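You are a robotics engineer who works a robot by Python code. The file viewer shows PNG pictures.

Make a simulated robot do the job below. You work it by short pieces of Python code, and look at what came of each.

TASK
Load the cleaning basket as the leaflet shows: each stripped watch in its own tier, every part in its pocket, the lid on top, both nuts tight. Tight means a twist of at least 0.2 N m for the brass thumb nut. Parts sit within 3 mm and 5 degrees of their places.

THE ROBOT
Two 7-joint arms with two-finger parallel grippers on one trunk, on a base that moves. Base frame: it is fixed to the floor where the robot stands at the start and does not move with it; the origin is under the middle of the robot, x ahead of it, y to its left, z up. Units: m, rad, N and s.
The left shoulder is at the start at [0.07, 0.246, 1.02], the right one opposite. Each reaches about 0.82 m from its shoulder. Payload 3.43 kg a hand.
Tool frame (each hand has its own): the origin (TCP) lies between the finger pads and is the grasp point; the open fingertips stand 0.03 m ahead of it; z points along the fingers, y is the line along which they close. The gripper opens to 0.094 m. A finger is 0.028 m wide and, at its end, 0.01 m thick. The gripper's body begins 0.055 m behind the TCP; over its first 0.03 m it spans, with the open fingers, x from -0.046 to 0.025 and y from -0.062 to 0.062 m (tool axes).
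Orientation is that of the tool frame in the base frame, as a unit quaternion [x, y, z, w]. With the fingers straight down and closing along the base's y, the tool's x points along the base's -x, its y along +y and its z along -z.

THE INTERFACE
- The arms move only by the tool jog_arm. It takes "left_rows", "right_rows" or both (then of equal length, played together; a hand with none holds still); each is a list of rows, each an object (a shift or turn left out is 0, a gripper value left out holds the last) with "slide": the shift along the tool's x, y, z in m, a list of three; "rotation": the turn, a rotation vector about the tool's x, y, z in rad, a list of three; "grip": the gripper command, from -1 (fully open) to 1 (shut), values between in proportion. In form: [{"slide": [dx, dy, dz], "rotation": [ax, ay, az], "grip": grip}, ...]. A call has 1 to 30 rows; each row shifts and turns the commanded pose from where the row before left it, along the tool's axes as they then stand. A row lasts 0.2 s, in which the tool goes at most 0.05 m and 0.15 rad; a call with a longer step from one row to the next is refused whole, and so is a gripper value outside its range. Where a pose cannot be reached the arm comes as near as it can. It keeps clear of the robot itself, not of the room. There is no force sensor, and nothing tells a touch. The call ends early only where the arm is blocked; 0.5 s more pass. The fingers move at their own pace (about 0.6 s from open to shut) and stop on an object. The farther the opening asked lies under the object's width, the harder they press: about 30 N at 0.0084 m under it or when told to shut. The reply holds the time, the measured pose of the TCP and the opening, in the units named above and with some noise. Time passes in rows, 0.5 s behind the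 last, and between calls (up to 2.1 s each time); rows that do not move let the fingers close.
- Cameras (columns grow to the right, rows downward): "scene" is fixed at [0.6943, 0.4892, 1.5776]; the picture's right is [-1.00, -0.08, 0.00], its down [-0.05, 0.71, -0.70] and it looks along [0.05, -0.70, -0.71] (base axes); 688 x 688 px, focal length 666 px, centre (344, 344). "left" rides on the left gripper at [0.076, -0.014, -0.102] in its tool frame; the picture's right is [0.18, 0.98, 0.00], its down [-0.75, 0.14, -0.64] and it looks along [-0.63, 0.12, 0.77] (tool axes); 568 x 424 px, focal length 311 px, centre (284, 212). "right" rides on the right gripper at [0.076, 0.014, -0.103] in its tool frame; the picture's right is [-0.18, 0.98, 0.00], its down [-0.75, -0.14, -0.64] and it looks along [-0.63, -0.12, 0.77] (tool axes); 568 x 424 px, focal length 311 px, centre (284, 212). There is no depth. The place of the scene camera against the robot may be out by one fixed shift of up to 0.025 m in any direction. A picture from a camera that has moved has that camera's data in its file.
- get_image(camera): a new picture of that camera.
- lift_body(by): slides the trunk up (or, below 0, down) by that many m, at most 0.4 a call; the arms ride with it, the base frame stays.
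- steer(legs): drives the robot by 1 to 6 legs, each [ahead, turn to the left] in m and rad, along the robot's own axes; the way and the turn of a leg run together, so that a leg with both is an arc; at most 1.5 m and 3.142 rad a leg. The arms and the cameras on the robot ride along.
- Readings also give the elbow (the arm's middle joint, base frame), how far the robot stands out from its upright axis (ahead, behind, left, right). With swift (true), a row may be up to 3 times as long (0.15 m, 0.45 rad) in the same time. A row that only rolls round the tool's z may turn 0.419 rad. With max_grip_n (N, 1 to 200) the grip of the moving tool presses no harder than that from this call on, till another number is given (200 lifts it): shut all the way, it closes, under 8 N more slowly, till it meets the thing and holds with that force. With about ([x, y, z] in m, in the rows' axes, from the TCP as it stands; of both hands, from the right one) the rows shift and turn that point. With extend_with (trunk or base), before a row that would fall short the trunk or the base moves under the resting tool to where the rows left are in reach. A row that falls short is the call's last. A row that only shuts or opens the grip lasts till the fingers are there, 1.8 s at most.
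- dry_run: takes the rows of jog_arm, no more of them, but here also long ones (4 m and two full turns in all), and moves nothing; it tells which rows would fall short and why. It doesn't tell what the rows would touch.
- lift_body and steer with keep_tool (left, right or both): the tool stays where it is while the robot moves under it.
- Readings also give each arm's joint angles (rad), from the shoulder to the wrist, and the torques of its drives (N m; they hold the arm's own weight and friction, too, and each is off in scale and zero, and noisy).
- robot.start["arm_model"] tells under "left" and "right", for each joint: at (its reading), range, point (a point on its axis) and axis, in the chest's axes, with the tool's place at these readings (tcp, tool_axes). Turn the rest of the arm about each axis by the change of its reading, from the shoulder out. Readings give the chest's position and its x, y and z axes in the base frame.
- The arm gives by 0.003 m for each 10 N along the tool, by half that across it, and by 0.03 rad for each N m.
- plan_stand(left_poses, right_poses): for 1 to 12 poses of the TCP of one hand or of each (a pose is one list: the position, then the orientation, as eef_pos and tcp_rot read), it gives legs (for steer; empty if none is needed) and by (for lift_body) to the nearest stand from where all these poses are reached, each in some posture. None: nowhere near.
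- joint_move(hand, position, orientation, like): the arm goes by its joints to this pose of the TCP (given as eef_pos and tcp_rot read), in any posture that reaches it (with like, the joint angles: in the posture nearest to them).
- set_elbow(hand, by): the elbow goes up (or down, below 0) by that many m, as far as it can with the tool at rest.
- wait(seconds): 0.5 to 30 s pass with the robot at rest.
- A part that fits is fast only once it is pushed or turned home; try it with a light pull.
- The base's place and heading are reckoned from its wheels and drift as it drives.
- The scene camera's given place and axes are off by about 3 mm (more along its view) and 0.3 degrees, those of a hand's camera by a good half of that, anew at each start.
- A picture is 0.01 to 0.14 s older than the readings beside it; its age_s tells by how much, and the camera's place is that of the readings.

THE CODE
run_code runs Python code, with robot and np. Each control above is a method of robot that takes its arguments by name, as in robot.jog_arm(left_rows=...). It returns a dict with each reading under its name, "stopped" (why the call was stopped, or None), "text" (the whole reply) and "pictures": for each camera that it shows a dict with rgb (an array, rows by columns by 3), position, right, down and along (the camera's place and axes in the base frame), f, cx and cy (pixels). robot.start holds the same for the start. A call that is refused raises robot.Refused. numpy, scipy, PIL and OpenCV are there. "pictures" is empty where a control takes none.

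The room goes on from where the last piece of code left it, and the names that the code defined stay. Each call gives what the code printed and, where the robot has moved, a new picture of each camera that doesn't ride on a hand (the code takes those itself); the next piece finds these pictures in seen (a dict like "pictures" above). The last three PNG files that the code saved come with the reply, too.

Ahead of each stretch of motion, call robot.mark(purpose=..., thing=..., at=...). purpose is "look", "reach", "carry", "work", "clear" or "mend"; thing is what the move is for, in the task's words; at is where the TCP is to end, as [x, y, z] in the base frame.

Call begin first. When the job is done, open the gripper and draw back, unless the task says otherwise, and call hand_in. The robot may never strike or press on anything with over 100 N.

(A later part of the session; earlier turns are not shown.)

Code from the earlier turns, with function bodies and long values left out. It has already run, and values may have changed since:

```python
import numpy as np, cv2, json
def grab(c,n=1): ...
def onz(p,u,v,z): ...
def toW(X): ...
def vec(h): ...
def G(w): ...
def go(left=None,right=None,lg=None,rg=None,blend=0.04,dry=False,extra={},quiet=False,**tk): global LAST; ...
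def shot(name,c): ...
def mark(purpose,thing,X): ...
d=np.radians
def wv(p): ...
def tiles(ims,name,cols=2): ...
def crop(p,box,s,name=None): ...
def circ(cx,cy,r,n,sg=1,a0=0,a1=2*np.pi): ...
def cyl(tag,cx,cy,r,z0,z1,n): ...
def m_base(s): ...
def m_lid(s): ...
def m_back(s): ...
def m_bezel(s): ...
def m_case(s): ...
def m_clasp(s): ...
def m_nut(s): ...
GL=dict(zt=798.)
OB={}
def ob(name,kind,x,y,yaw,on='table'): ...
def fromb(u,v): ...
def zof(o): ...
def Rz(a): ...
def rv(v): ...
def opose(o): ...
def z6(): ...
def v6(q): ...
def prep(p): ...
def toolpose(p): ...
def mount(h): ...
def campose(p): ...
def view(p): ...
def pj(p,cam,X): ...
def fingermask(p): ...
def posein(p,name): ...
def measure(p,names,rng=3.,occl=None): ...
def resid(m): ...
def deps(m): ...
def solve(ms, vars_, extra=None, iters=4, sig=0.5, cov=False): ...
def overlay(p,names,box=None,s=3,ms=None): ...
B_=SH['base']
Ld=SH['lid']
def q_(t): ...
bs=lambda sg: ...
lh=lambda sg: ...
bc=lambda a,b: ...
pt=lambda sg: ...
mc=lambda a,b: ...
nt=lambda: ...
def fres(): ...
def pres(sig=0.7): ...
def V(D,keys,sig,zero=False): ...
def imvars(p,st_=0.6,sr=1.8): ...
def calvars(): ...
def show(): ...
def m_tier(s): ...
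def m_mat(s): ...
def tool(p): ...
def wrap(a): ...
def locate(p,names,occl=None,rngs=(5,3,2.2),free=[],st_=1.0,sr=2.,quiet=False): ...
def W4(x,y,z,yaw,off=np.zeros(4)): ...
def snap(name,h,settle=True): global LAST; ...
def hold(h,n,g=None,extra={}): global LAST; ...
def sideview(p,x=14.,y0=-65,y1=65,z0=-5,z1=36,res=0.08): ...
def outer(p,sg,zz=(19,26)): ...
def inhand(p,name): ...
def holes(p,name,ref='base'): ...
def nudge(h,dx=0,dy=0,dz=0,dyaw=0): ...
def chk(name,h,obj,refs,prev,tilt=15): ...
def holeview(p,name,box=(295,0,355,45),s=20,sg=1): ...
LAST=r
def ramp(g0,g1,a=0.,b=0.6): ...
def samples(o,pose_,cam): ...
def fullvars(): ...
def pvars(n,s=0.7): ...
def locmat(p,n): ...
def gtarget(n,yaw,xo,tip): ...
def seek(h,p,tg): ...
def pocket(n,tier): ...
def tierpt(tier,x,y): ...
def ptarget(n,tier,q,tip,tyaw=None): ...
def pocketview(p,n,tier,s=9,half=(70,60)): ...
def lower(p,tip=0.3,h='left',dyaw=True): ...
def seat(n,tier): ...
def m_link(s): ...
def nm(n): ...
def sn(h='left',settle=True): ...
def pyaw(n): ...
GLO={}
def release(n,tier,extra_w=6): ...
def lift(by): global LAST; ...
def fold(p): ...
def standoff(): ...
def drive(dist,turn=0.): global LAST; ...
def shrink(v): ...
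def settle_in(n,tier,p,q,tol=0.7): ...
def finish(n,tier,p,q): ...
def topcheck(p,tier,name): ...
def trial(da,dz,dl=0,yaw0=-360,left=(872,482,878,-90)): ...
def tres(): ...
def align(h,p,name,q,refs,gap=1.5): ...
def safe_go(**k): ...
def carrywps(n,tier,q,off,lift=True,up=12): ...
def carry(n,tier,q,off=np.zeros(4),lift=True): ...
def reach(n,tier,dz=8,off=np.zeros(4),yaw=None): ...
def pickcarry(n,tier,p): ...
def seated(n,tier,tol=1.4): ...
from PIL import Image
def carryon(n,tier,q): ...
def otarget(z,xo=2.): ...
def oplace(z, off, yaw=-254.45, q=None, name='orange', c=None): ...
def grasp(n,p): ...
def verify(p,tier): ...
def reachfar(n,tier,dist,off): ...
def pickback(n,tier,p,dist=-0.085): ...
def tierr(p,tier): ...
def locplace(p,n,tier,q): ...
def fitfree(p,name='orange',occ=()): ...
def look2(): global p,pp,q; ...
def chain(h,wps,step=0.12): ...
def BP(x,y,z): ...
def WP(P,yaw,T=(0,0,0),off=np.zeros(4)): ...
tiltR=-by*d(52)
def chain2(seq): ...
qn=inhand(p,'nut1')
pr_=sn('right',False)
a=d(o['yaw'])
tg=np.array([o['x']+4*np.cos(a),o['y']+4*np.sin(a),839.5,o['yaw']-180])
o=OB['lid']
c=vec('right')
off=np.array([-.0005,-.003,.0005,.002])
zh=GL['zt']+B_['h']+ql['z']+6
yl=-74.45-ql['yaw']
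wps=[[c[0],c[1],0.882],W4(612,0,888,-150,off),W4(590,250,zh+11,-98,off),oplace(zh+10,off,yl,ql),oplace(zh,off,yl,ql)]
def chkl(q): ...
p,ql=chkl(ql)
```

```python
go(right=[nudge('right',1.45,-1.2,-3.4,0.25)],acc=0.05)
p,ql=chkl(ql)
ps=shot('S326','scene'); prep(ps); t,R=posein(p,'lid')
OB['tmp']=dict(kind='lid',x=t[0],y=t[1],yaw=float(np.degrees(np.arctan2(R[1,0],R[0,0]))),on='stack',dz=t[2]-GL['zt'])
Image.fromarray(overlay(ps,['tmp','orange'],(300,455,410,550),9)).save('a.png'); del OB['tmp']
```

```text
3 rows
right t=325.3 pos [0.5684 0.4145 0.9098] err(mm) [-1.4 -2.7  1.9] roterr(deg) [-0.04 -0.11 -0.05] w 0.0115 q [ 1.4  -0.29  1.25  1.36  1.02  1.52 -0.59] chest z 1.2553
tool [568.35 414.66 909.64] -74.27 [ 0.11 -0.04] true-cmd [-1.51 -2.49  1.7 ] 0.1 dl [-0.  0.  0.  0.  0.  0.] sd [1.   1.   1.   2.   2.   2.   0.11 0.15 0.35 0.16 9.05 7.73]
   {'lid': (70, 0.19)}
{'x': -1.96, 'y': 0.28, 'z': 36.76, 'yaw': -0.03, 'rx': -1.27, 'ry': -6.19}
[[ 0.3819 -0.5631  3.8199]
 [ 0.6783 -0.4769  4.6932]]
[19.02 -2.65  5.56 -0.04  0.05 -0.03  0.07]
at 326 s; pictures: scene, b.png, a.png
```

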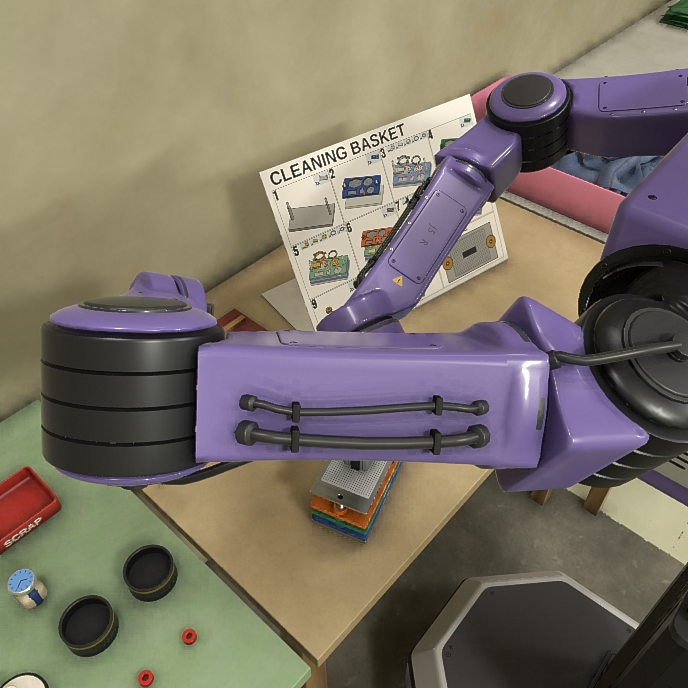

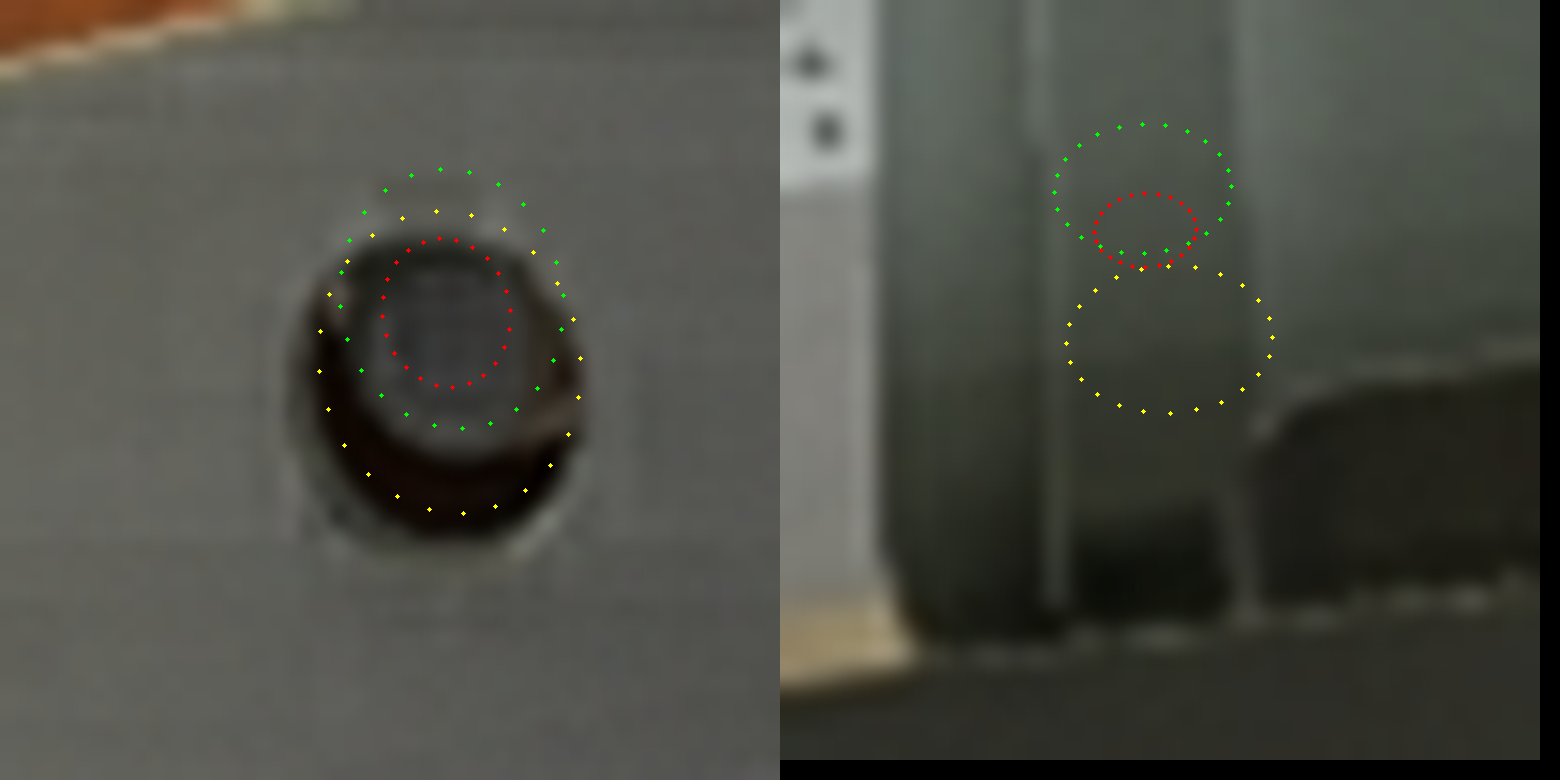

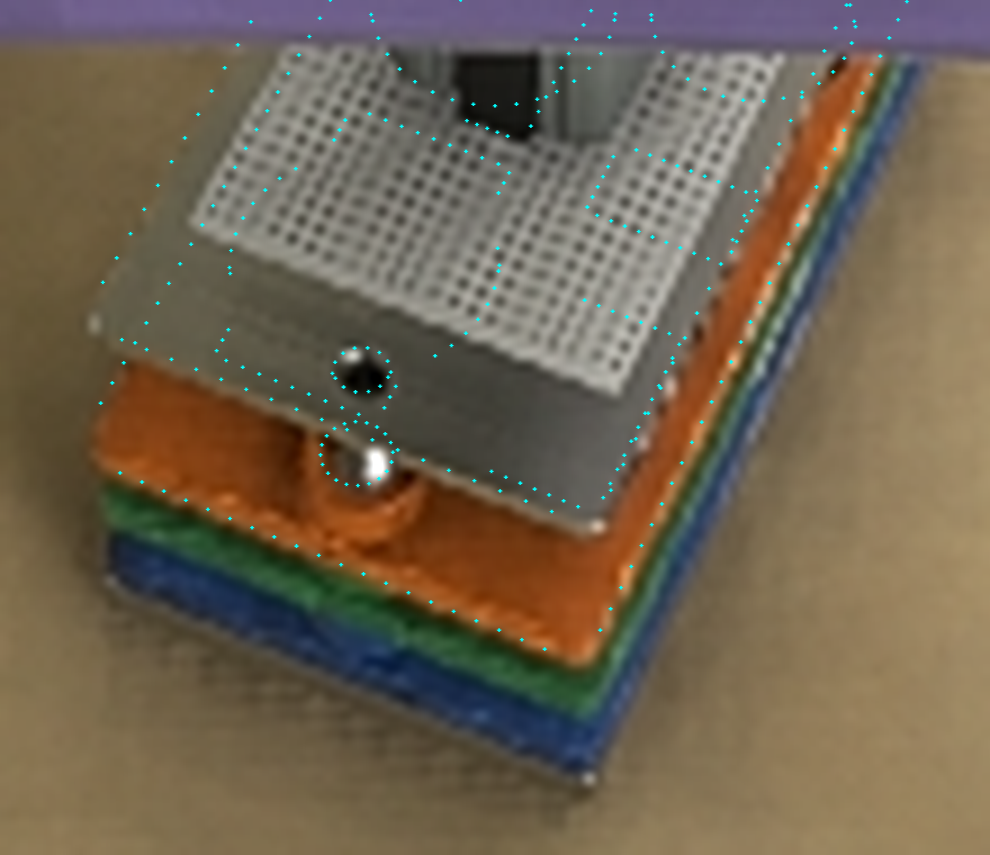

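```python
go(right=[nudge('right',-0.2,0,-10)],vmax=0.005,acc=0.05)
p,ql=chkl(ql)
```

```text
13 rows
right t=328.5 pos [0.5684 0.4149 0.8992] err(mm) [-1.3 -2.2  1.3] roterr(deg) [-0.04 -0.11  0.05] w 0.0115 q [ 1.38 -0.3   1.24  1.34  1.01  1.5  -0.59] chest z 1.2553
tool [568.76 414.7  899.68] -74.22 [ 0.12 -0.07] true-cmd [-0.9  -2.46  1.74] 0.15 dl [-0.  0.  0. -0.  0.  0.] sd [1.   1.   1.   2.   2.   2.   0.11 0.15 0.35 0.16 9.44 7.72]
   {'lid': (67, 0.17)}
{'x': -1.97, 'y': 0.29, 'z': 36.66, 'yaw': -0.09, 'rx': -1.73, 'ry': -6.56}
[[ 0.8229 -0.5469 -6.0936]
 [ 1.0979 -0.4658 -5.1145]]
[19.24 -2.25  5.61 -0.1   0.07 -0.03  0.07]
at 329 s; pictures: scene, b.png
```

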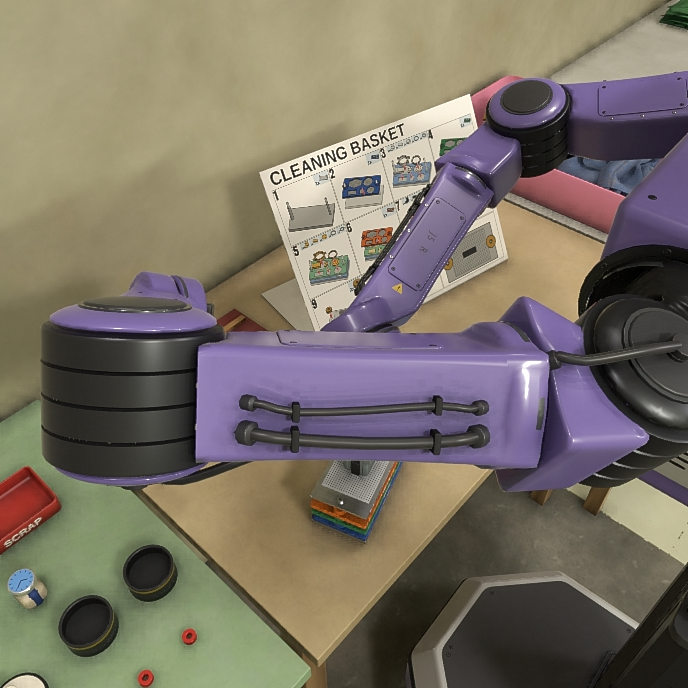

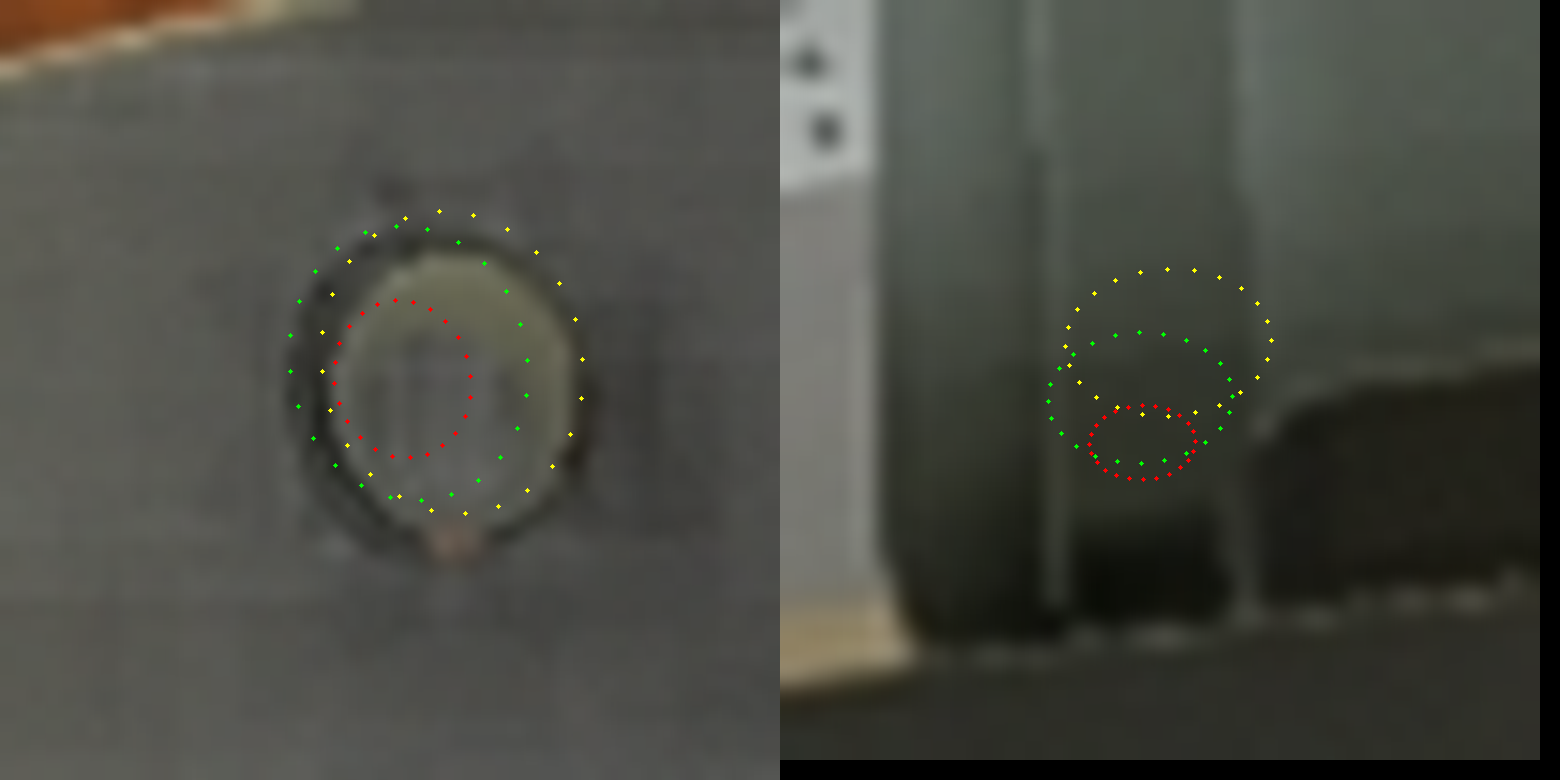

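```python
go(right=[nudge('right',0,0,-8.0)],vmax=0.006,acc=0.05)
p,ql=chkl(ql); print(posein(p,'lid')[0][2]-GL['zt'])
ps=grab('scene'); crop(ps,(300,455,410,550),9,'a.png')
```

```text
11 rows
right t=331.3 pos [0.5673 0.4152 0.8938] err(mm) [-2.3 -2.   3.9] roterr(deg) [ 0.11 -0.04 -0.05] w 0.0115 q [ 1.36 -0.3   1.23  1.32  1.    1.49 -0.59] chest z 1.2554
tool [567.6  415.59 892.69] -74.3 [0.05 0.07] true-cmd [-2.06 -1.57  2.74] 0.08 dl [0. 0. 0. 0. 0. 0.] sd [1.   1.   1.   2.   2.   2.   0.11 0.16 0.37 0.17 9.19 8.27]
   {'lid': (63, 0.16)}
{'x': -2.35, 'y': 0.18, 'z': 37.1, 'yaw': 0.1, 'rx': -1.75, 'ry': -8.1}
[[ -0.4974   0.0032 -13.4748]
 [  0.0047   0.1473 -12.6254]]
[17.15 -2.97  4.8   0.03  0.15 -0.15  0.06]
55.15249286070855
at 332 s; pictures: scene, b.png, a.png
```

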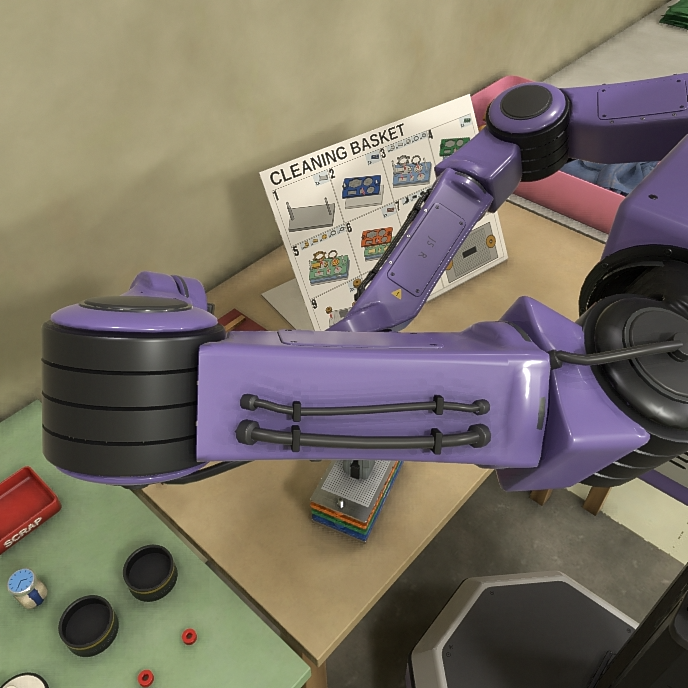

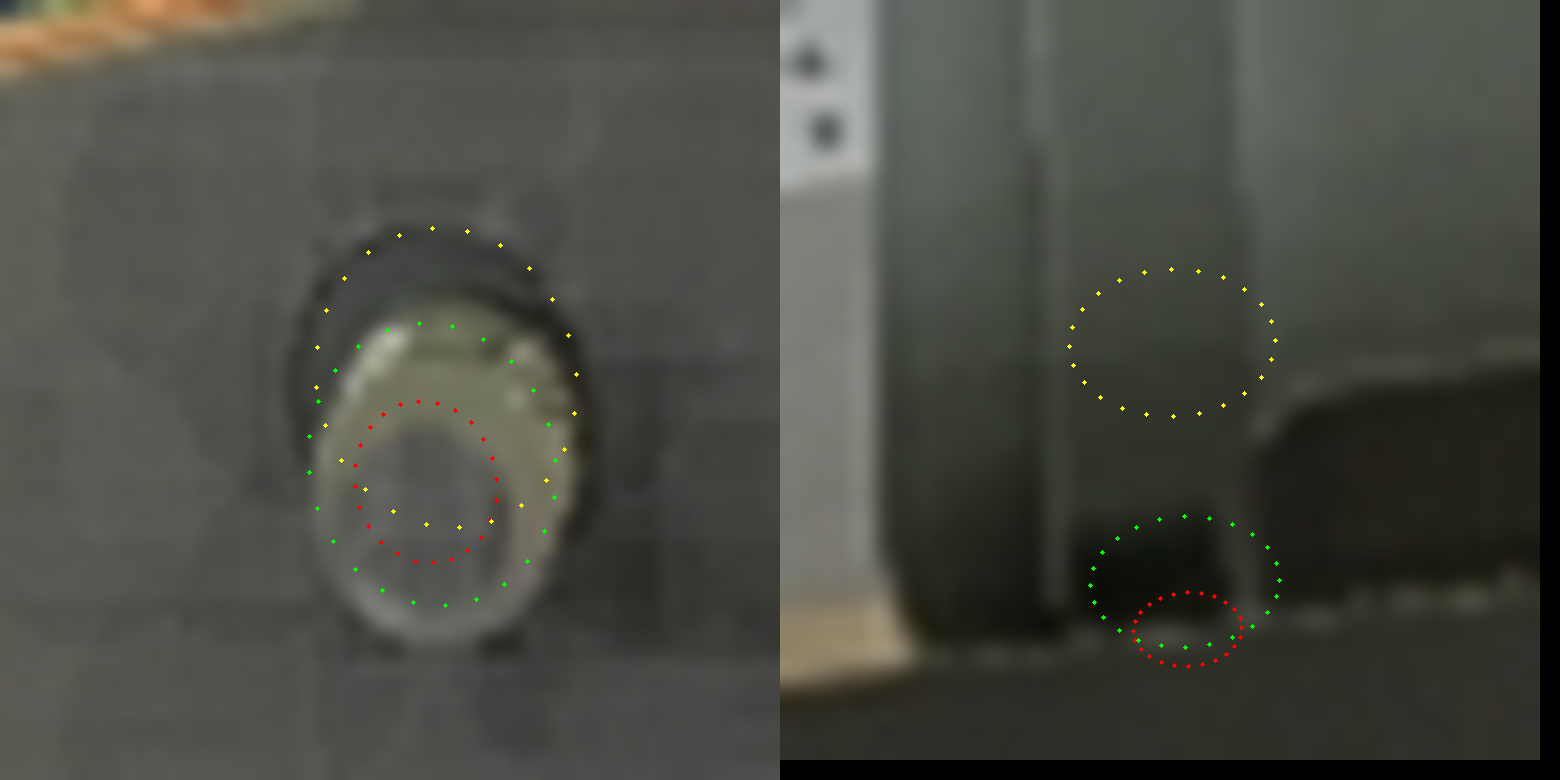

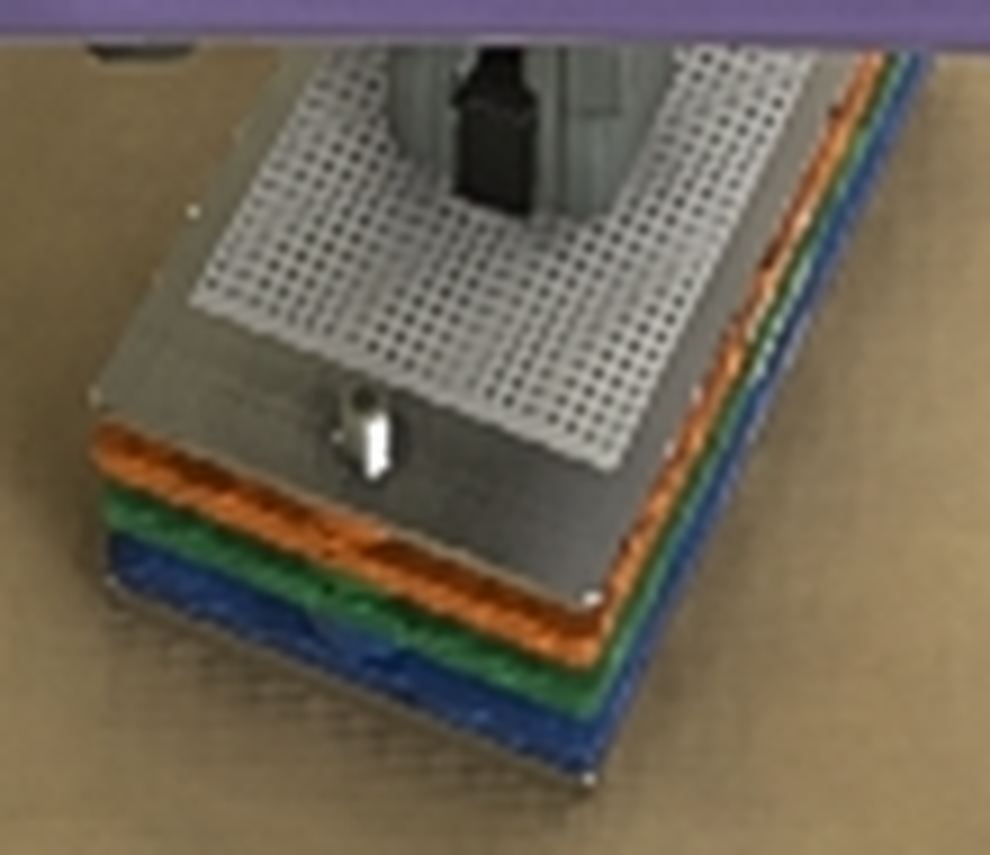

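```python
t,R=posein(p,'lid'); OB['lid'].update(x=t[0],y=t[1],yaw=105.6,on='stack',dz=55.0)
mark('clear','lid',vec('right')[:3]+[0,0,0.01])
hold('right',1,G(0.03))
go(right=[nudge('right',0,0,6)],rg=-1,acc=0.1)
p=sn('right'); o=OB['lid']
locate(p,['lid'],free=V(o,'xy',1)+V(o,['yaw'],.5)+V(o,['dz'],1.5),st_=0.7,rngs=(6,4,2.2)); print(o)
Image.fromarray(overlay(p,['lid'],(130,0,430,290),4,p['ms'])).save('a.png')
```

```text
right t=332.4 pos [0.5667 0.4163 0.8896] err(mm) [-2.9 -0.8 -0.3] roterr(deg) [ 0.11 -0.04 -0.05] w 0.0308 q [ 1.36 -0.3   1.22  1.32  1.    1.48 -0.59] chest z 1.2553
3 rows
right t=333.4 pos [0.5682 0.4137 0.8973] err(mm) [-1.4 -3.4  1.4] roterr(deg) [ 0.11 -0.04 -0.05] w 0.0939 q [ 1.37 -0.3   1.23  1.34  1.01  1.49 -0.59] chest z 1.2553
tool [568.51 414.81 897.3 ] -74.29 [ 0.02 -0.01] true-cmd [-1.15 -2.35  1.36] 0.08 dl [ 0.  -0.2  0.1 -1.2  0.8 -0.3] sd [0.57 0.58 0.64 1.83 1.79 1.95 0.58 0.58 0.16 0.66]
   {'lid': (133, 0.4)}
{'kind': 'lid', 'x': 568.4053300988983, 'y': 413.8219223314792, 'yaw': 105.92553571796411, 'on': 'stack', 'dz': 54.55202132721532}
at 334 s; pictures: scene, a.png
```

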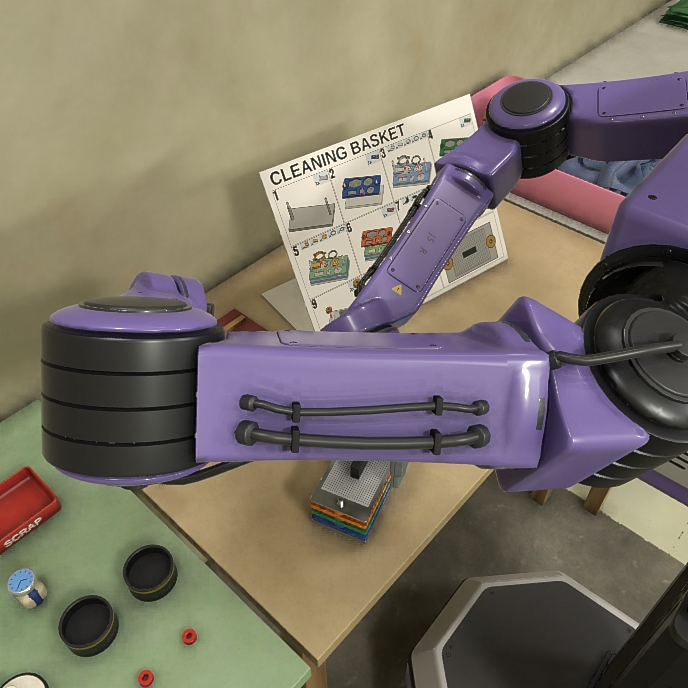

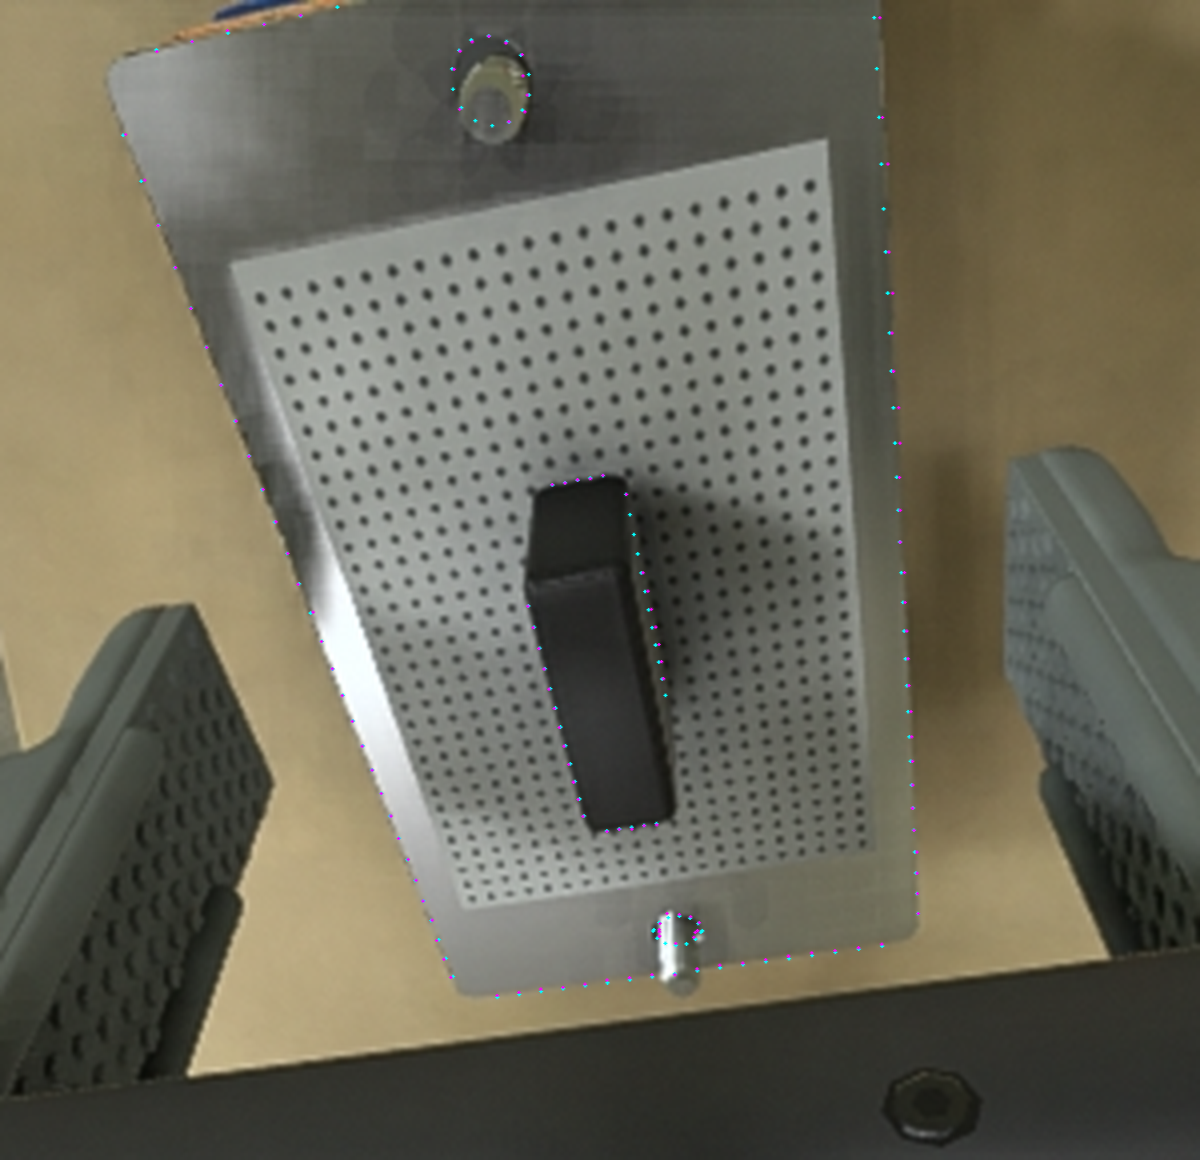

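```python
v=view(p); t,R=opose(OB['lid'])
for u in ((252.75,27.0),(300.5,245.)):
    X=onz(v,*u,868.6); print(X.round(2),(R.T@(X-t)).round(2))
off=np.array([-.0012,-.0022,.0012,.001]); P=BP(-58,0,841)
mark('reach','cleaning basket (hold it still)',P/1000)
safe_go(right=[WP(BP(-36,0,874),-74.45,tiltR*0.55,off),WP(P,-74.45,tiltR,off)],blend=0.03,vend=0.12)
p=sn('right'); print(toW(LAST['right_elbow']))
locate(p,['lid','orange'],occl=['lid','orange'],st_=1.5,rngs=(6,4,2.2))
t,R=toolpose(p); tb,Rb=opose(OB['base']); print('tcp in basket',(Rb.T@(t-tb)).round(2),(Rb.T@R).round(3))
Image.fromarray(overlay(p,['lid','orange'],None,2,p['ms'])).save('a.png')
```

```text
[553.17 470.15 868.6 ] [58.35 -0.8  13.62]
[584.75 357.77 868.6 ] [-58.38  -0.34  13.62]
12 rows
right t=336.6 pos [0.5852 0.3568 0.8413] err(mm) [-0.2 -2.8  1.5] roterr(deg) [ 0.08 -0.47  0.12] w 0.0939 q [ 0.84  0.36  1.53  1.57  1.44  0.7  -1.18] chest z 1.2532
[ 0.5243 -0.0886  1.0646]
tool [583.89 356.46 841.79] -74.11 [-12.12  43.49] true-cmd [-1.55 -3.21  1.99] 0.4 dl [-0.8 -0.6  0.2  0.7  1.3  1. ] sd [0.08 0.09 0.19 1.91 1.84 1.5 ]
   {'lid': (77, 0.34), 'orange': (15, 0.88)}
tcp in basket [-58.88   0.6   41.36] [[ 0.616  0.004  0.788]
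 [ 0.006 -1.     0.   ]
 [ 0.788  0.004 -0.616]]
at 337 s; pictures: scene, a.png
```

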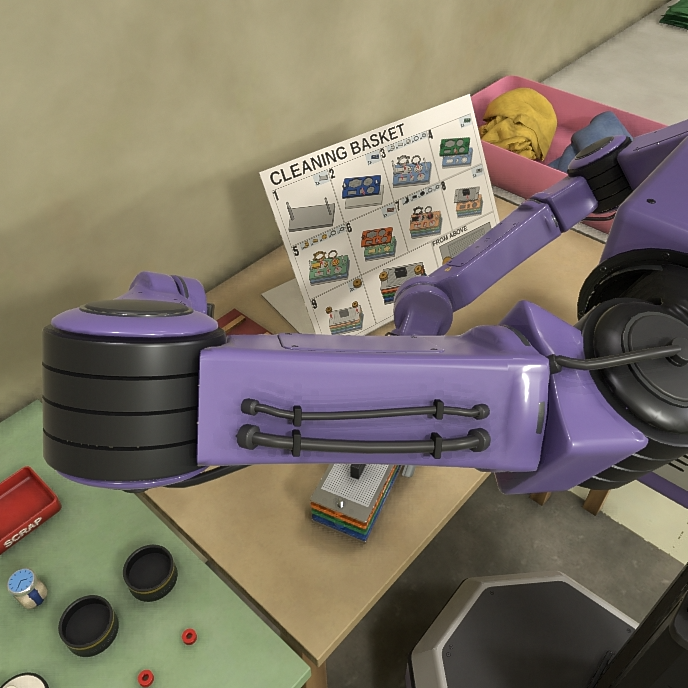

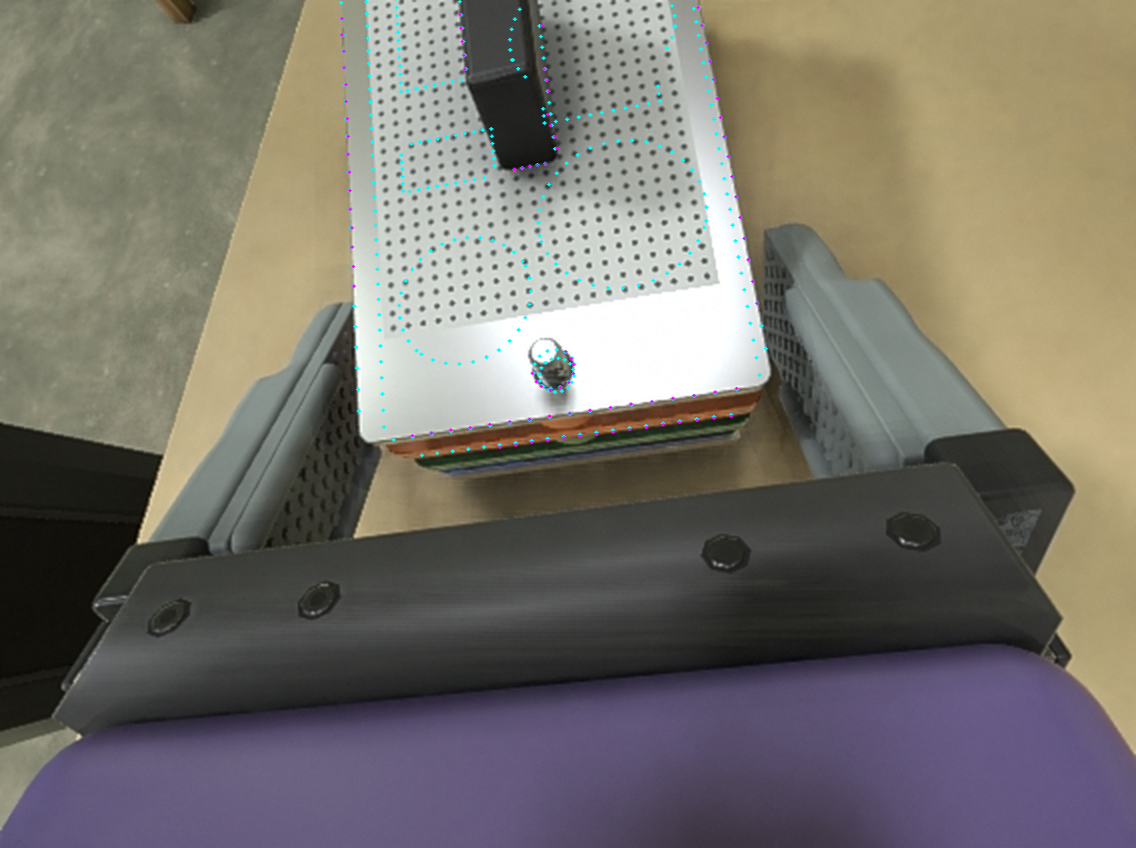

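```python
hold('right',1,1.,dict(max_grip_n=20))
p=sn('right'); GLO['ph']=p
o=OB['lid']; locate(p,['lid'],occl=['lid'],free=V(o,'xy',1)+V(o,['yaw'],.5),st_=0.7,rngs=(6,4,2.2)); print(o)
Image.fromarray(overlay(p,['lid'],(130,0,430,290),4,p['ms'])).save('a.png')
for y0 in (270,285,300,315):
    print(y0); chain2([('left',WP(BP(59,-70,925),110+(y0-110)*.6)),('left',WP(BP(59,0,925),y0)),('left',WP(BP(59,0,900),y0)),('left',WP(BP(59,0,897),y0-110)),('left',WP(BP(59,0,895),y0-220)),('left',WP(BP(59,0,894),y0-320))])
```

```text
right t=338.2 pos [0.5855 0.357  0.841 ] err(mm) [ 0.  -2.7  1.2] roterr(deg) [-0.01 -0.44  0.15] w 0.0802 q [ 0.84  0.36  1.53  1.57  1.44  0.7  -1.18] chest z 1.2532
tool [584.81 357.   841.6 ] -74.02 [-12.12  43.44] true-cmd [-0.63 -2.67  1.8 ] 0.48 dl [-0.2 -0.3  0.2  0.1  0.5  0.3] sd [0.58 0.57 0.21 1.95 1.89 1.95 0.58 0.58 0.18]
   {'lid': (73, 0.21)}
{'kind': 'lid', 'x': 568.766146826227, 'y': 414.4377041805043, 'yaw': 105.7164764872755, 'on': 'stack', 'dz': 54.55202132721532}
270
6 [0, 1, 2, 3, 4, 5] every row is in reach
285
6 [0, 1, 2, 3, 4, 5] every row is in reach
300
6 [0, 1, 2, 3, 4, 5] every row is in reach
315
6 [0, 1, 2, 3, 4, 5] every row is in reach
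at 339 s; pictures: scene, a.png
```

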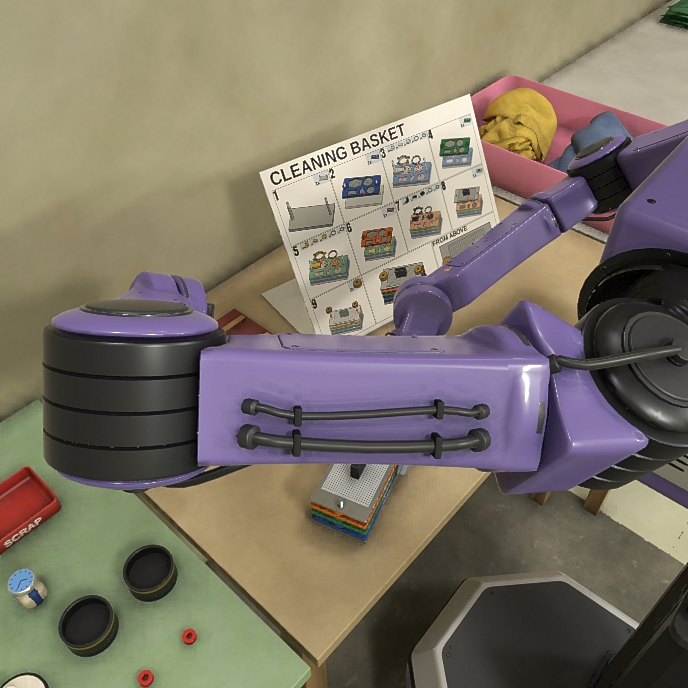

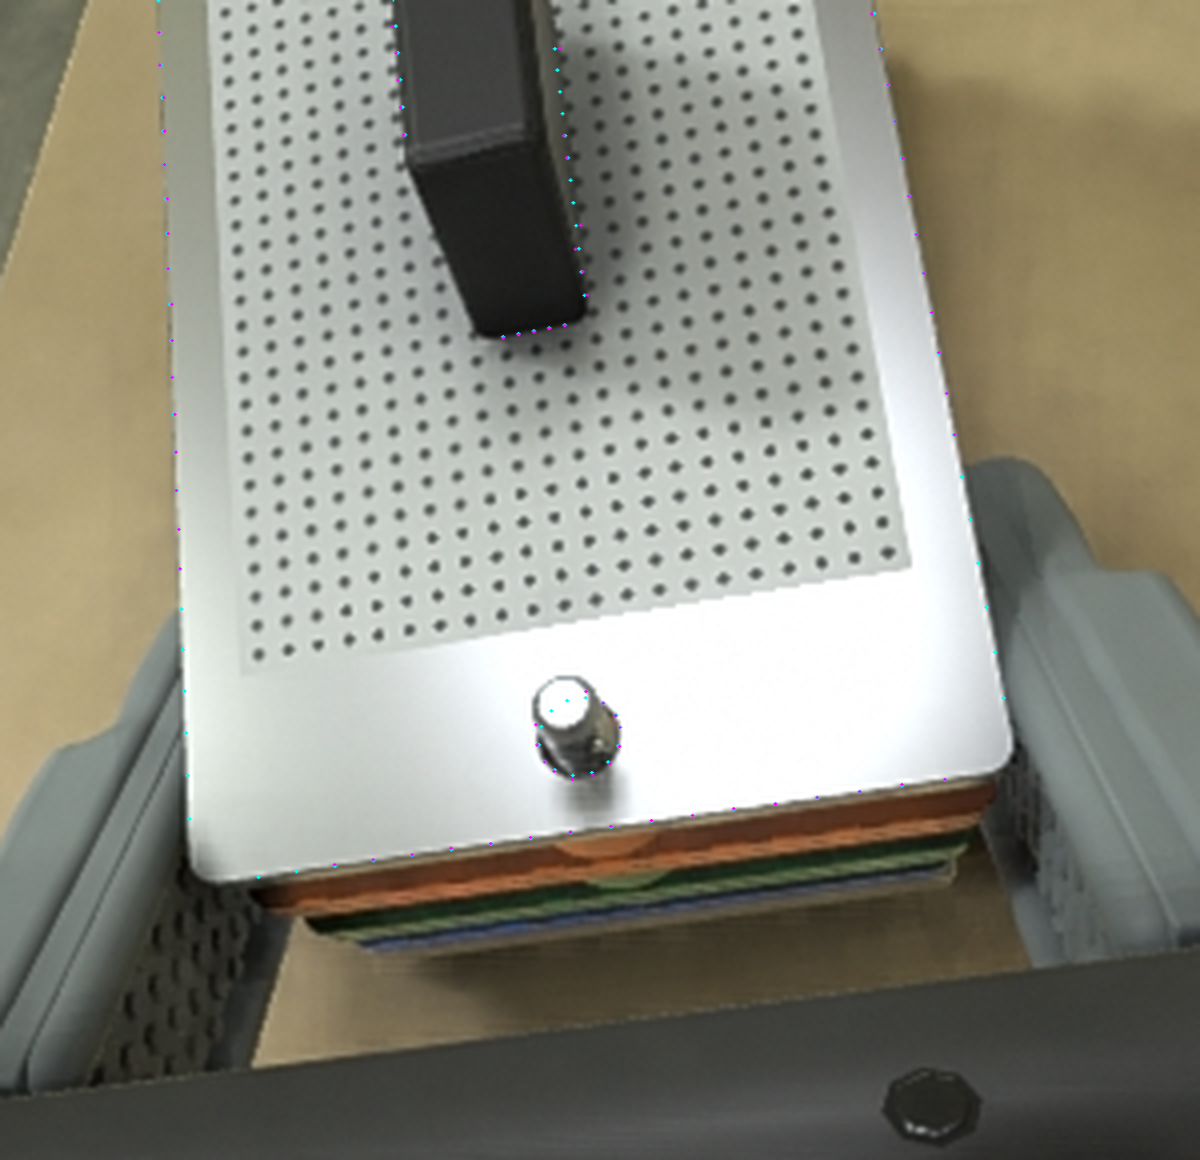

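```python
print(LAST['right_width'])
qn=dict(GLO['qn']); off=np.array([-.0005,-.0025,.0022,0]); PL=np.array([553.1,470.2]); y0=300.
mark('carry','brass thumb nut',np.r_[PL,893]/1000)
wps=[WP(BP(59,-60,936),110+(y0-110)*.66,off=off),oplace(936,off,y0,qn,c=PL),oplace(929,off,y0,qn,c=PL)]
safe_go(left=wps,blend=[0.04,0.006],vend=0.15,wmax=0.145)
p=sn(); print(toW(LAST['left_elbow'])); p['held']={'nut1':dict(qn)}; q=p['held']['nut1']
locate(p,['lid','nut1'],occl=['lid','nut1'],free=V(q,'xy',0.7),st_=1.5,rngs=(7,4,2.2)); print(q)
Image.fromarray(overlay(p,['lid','nut1'],(170,20,430,280),4,p['ms'])).save('a.png')
print(pj(p,campose(p),np.r_[PL,868.6]))
```

```text
0.0802
28 rows
left t=344.7 pos [0.5532 0.4691 0.9315] err(mm) [-0.9 -2.7  4.7] roterr(deg) [ 0.27  0.18 -0.06] w 0.0247 q [1.83 1.25 0.79 2.44 0.8  1.39 2.92] chest z 1.2532
[0.4236 0.7477 1.262 ]
tool [554.33 468.85 929.72] -59.93 [-0.1   0.27] true-cmd [ 0.19 -2.96  2.92] 0.07 dl [ 1.7 -1.5 -1.9  0.  -0.1  0.6] sd [0.19 0.22 0.52 1.96 1.97 1.63 0.14 0.18]
   {'lid': (71, 0.16), 'nut1': (38, 0.43)}
{'x': 0.8424211304957481, 'y': -0.17469774344761899, 'z': np.float64(35.11936848572368), 'yaw': 159.933592126587, 'rx': 0.0, 'ry': 0.0}
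[286.6365 126.1206]
at 345 s; pictures: scene, a.png
```

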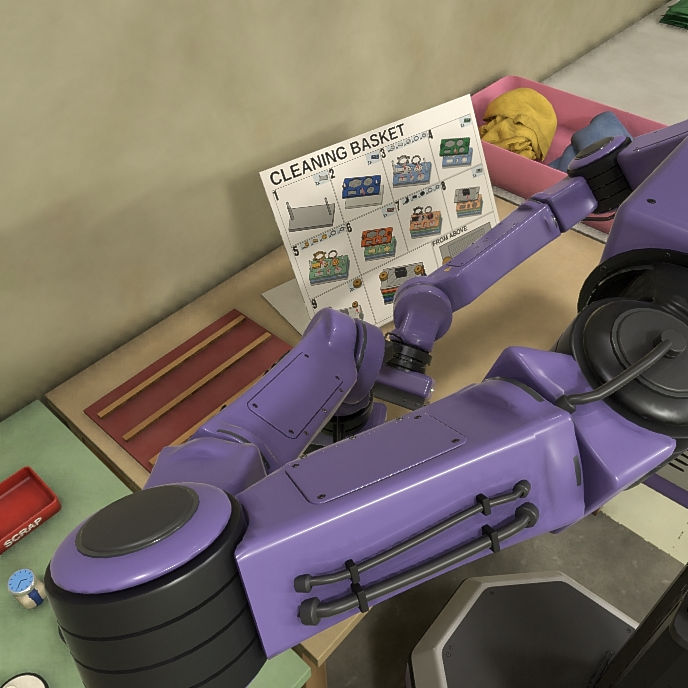

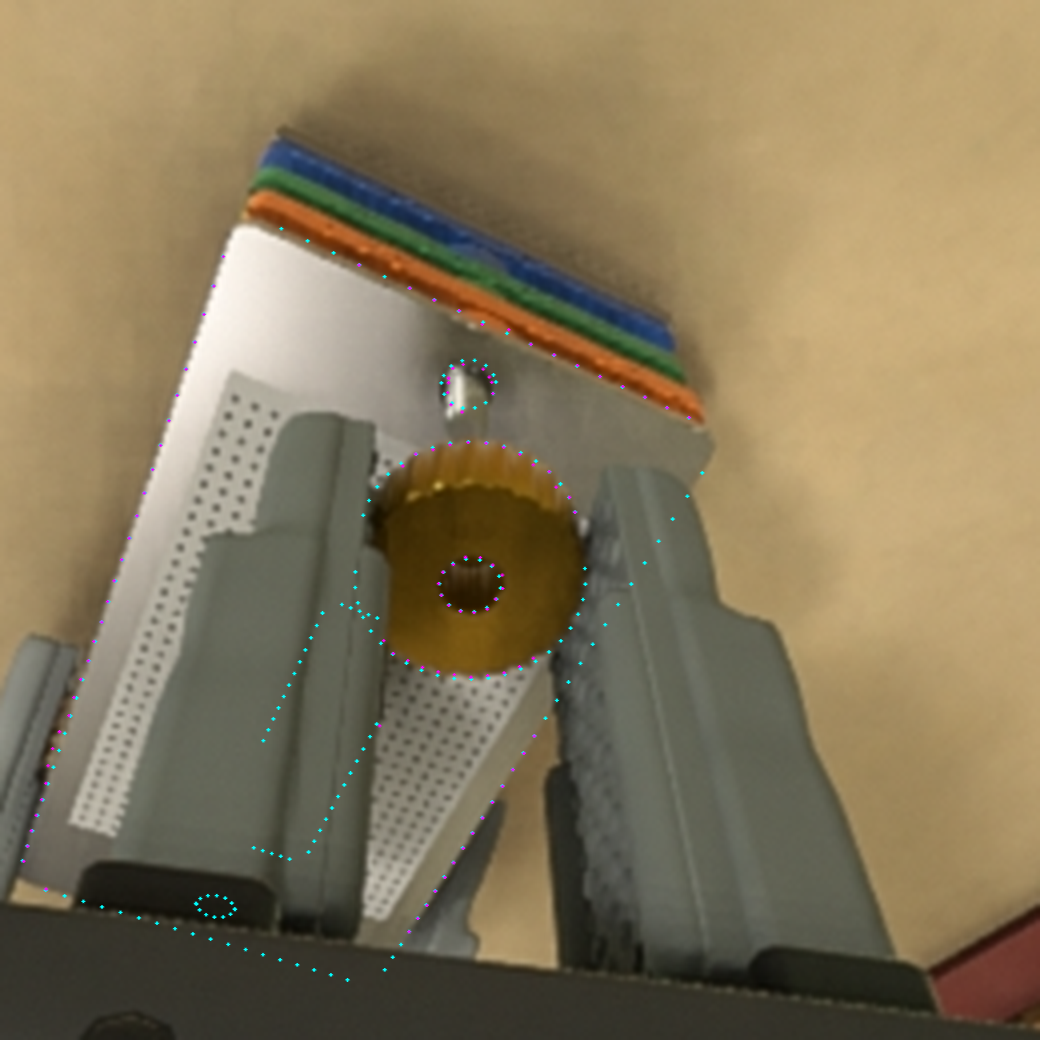

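```python
def postview(p,c,box,s=24,zt=None):
    zt=GL['zt']+B_['h'] if zt is None else zt; zl=zof(OB['lid'])+Ld['t']
    a=np.array(crop(p,box,s))
    for z,rr,col in((zt,2.05,(255,0,0)),(zt-1,3,(0,255,0)),(zl,3,(0,255,255))):
        for u in pj(p,campose(p),np.r_[c,z]+np.c_[circ(0,0,rr,24)[0],np.zeros(24)]): cv2.circle(a,tuple(np.int32((u-box[:2])*s)),2,col,-1)
    return a
t,R=opose(OB['lid']); PLl=(R@[58.35,-0.5,0]+t)[:2]; print(PLl)
Image.fromarray(postview(p,PLl,(267,98,307,138))).save('a.png')
print(posein(p,'nut1')[0])
```

```text
[553.4418 470.7417]
[553.6958 469.6544 894.6006]
at 345 s; pictures: a.png
```

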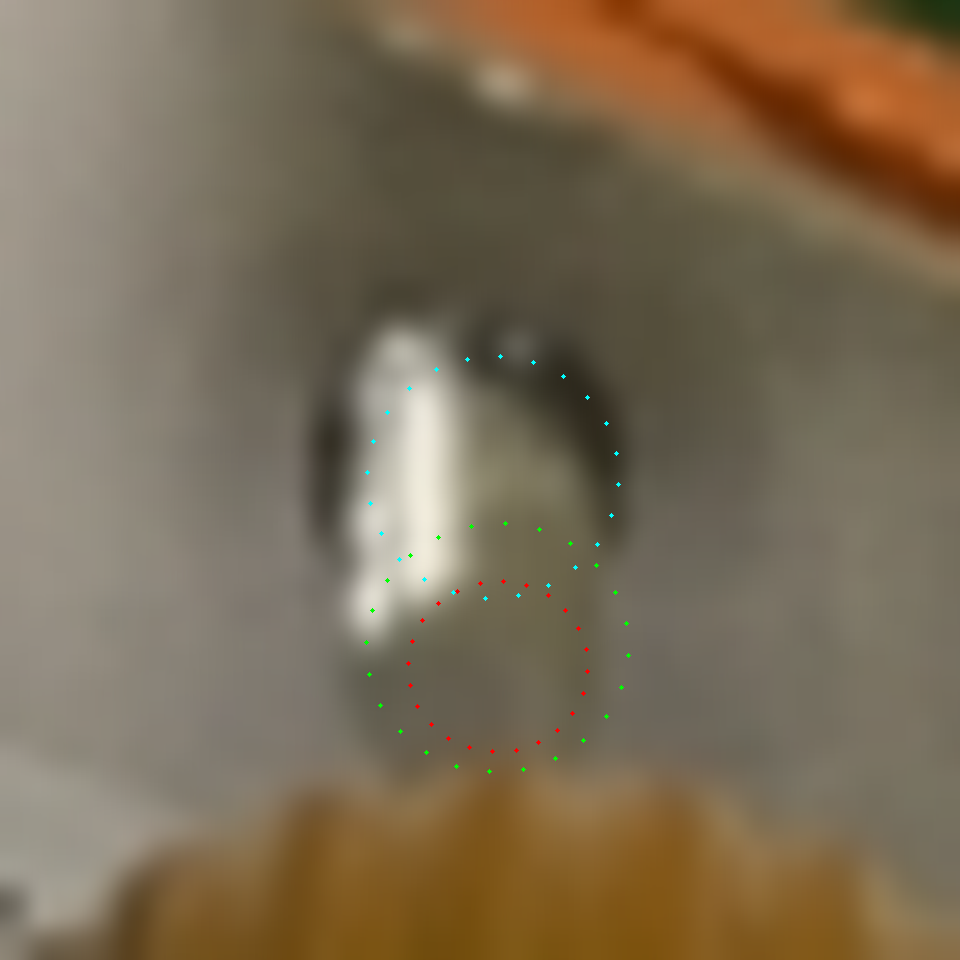

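```python
PLl=np.array([553.0,470.45]); qn['x']=0.9; qn['y']=-0.1
def chkn(h,name,q,P,box=(200,40,390,230),free=True):
    p=sn(h); p['held']={name:dict(q)}; q2=p['held'][name]
    locate(p,['lid',name],occl=['lid',name],free=(V(q2,'xy',0.3) if free else []),st_=1.5,rngs=(7,4,2.2))
    t,R=posein(p,name); e=t-np.r_[P,GL['zt']+B_['h']]; p['e']=e
    print('   inhand',round(q2['x'],2),round(q2['y'],2),'nut bottom - post tip',e.round(2),'torques',np.round(LAST[h+'_joint torques'],2))
    Image.fromarray(overlay(p,['lid',name],box,5,p['ms'])).save('a.png'); return p
go(left=[nudge('left',-0.7,0.8,-10),nudge('left',-0.7,0.8,-23)],acc=0.1,blend=0.003)
p=chkn('left','nut1',qn,PLl)
```

```text
5 rows
left t=346.6 pos [0.5531 0.47   0.9073] err(mm) [-0.4 -2.6  3.5] roterr(deg) [ 0.14  0.09 -0.06] w 0.0247 q [1.76 1.22 0.78 2.39 0.77 1.32 2.97] chest z 1.2532
tool [553.97 470.91 906.34] -59.9 [-0.05  0.18] true-cmd [ 0.53 -1.69  2.54] 0.1 dl [ 0.7 -0.4 -1.4  0.2  0.1  0.5] sd [0.16 0.27 0.61 1.99 1.99 1.71 0.1  0.15]
   {'lid': (42, 0.15), 'nut1': (38, 0.32)}
   inhand 1.13 -0.08 nut bottom - post tip [0.31 1.51 2.6 ] torques [ 8.86 -1.15  5.81  2.61  0.01  0.08  0.03]
at 347 s; pictures: scene, a.png
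```

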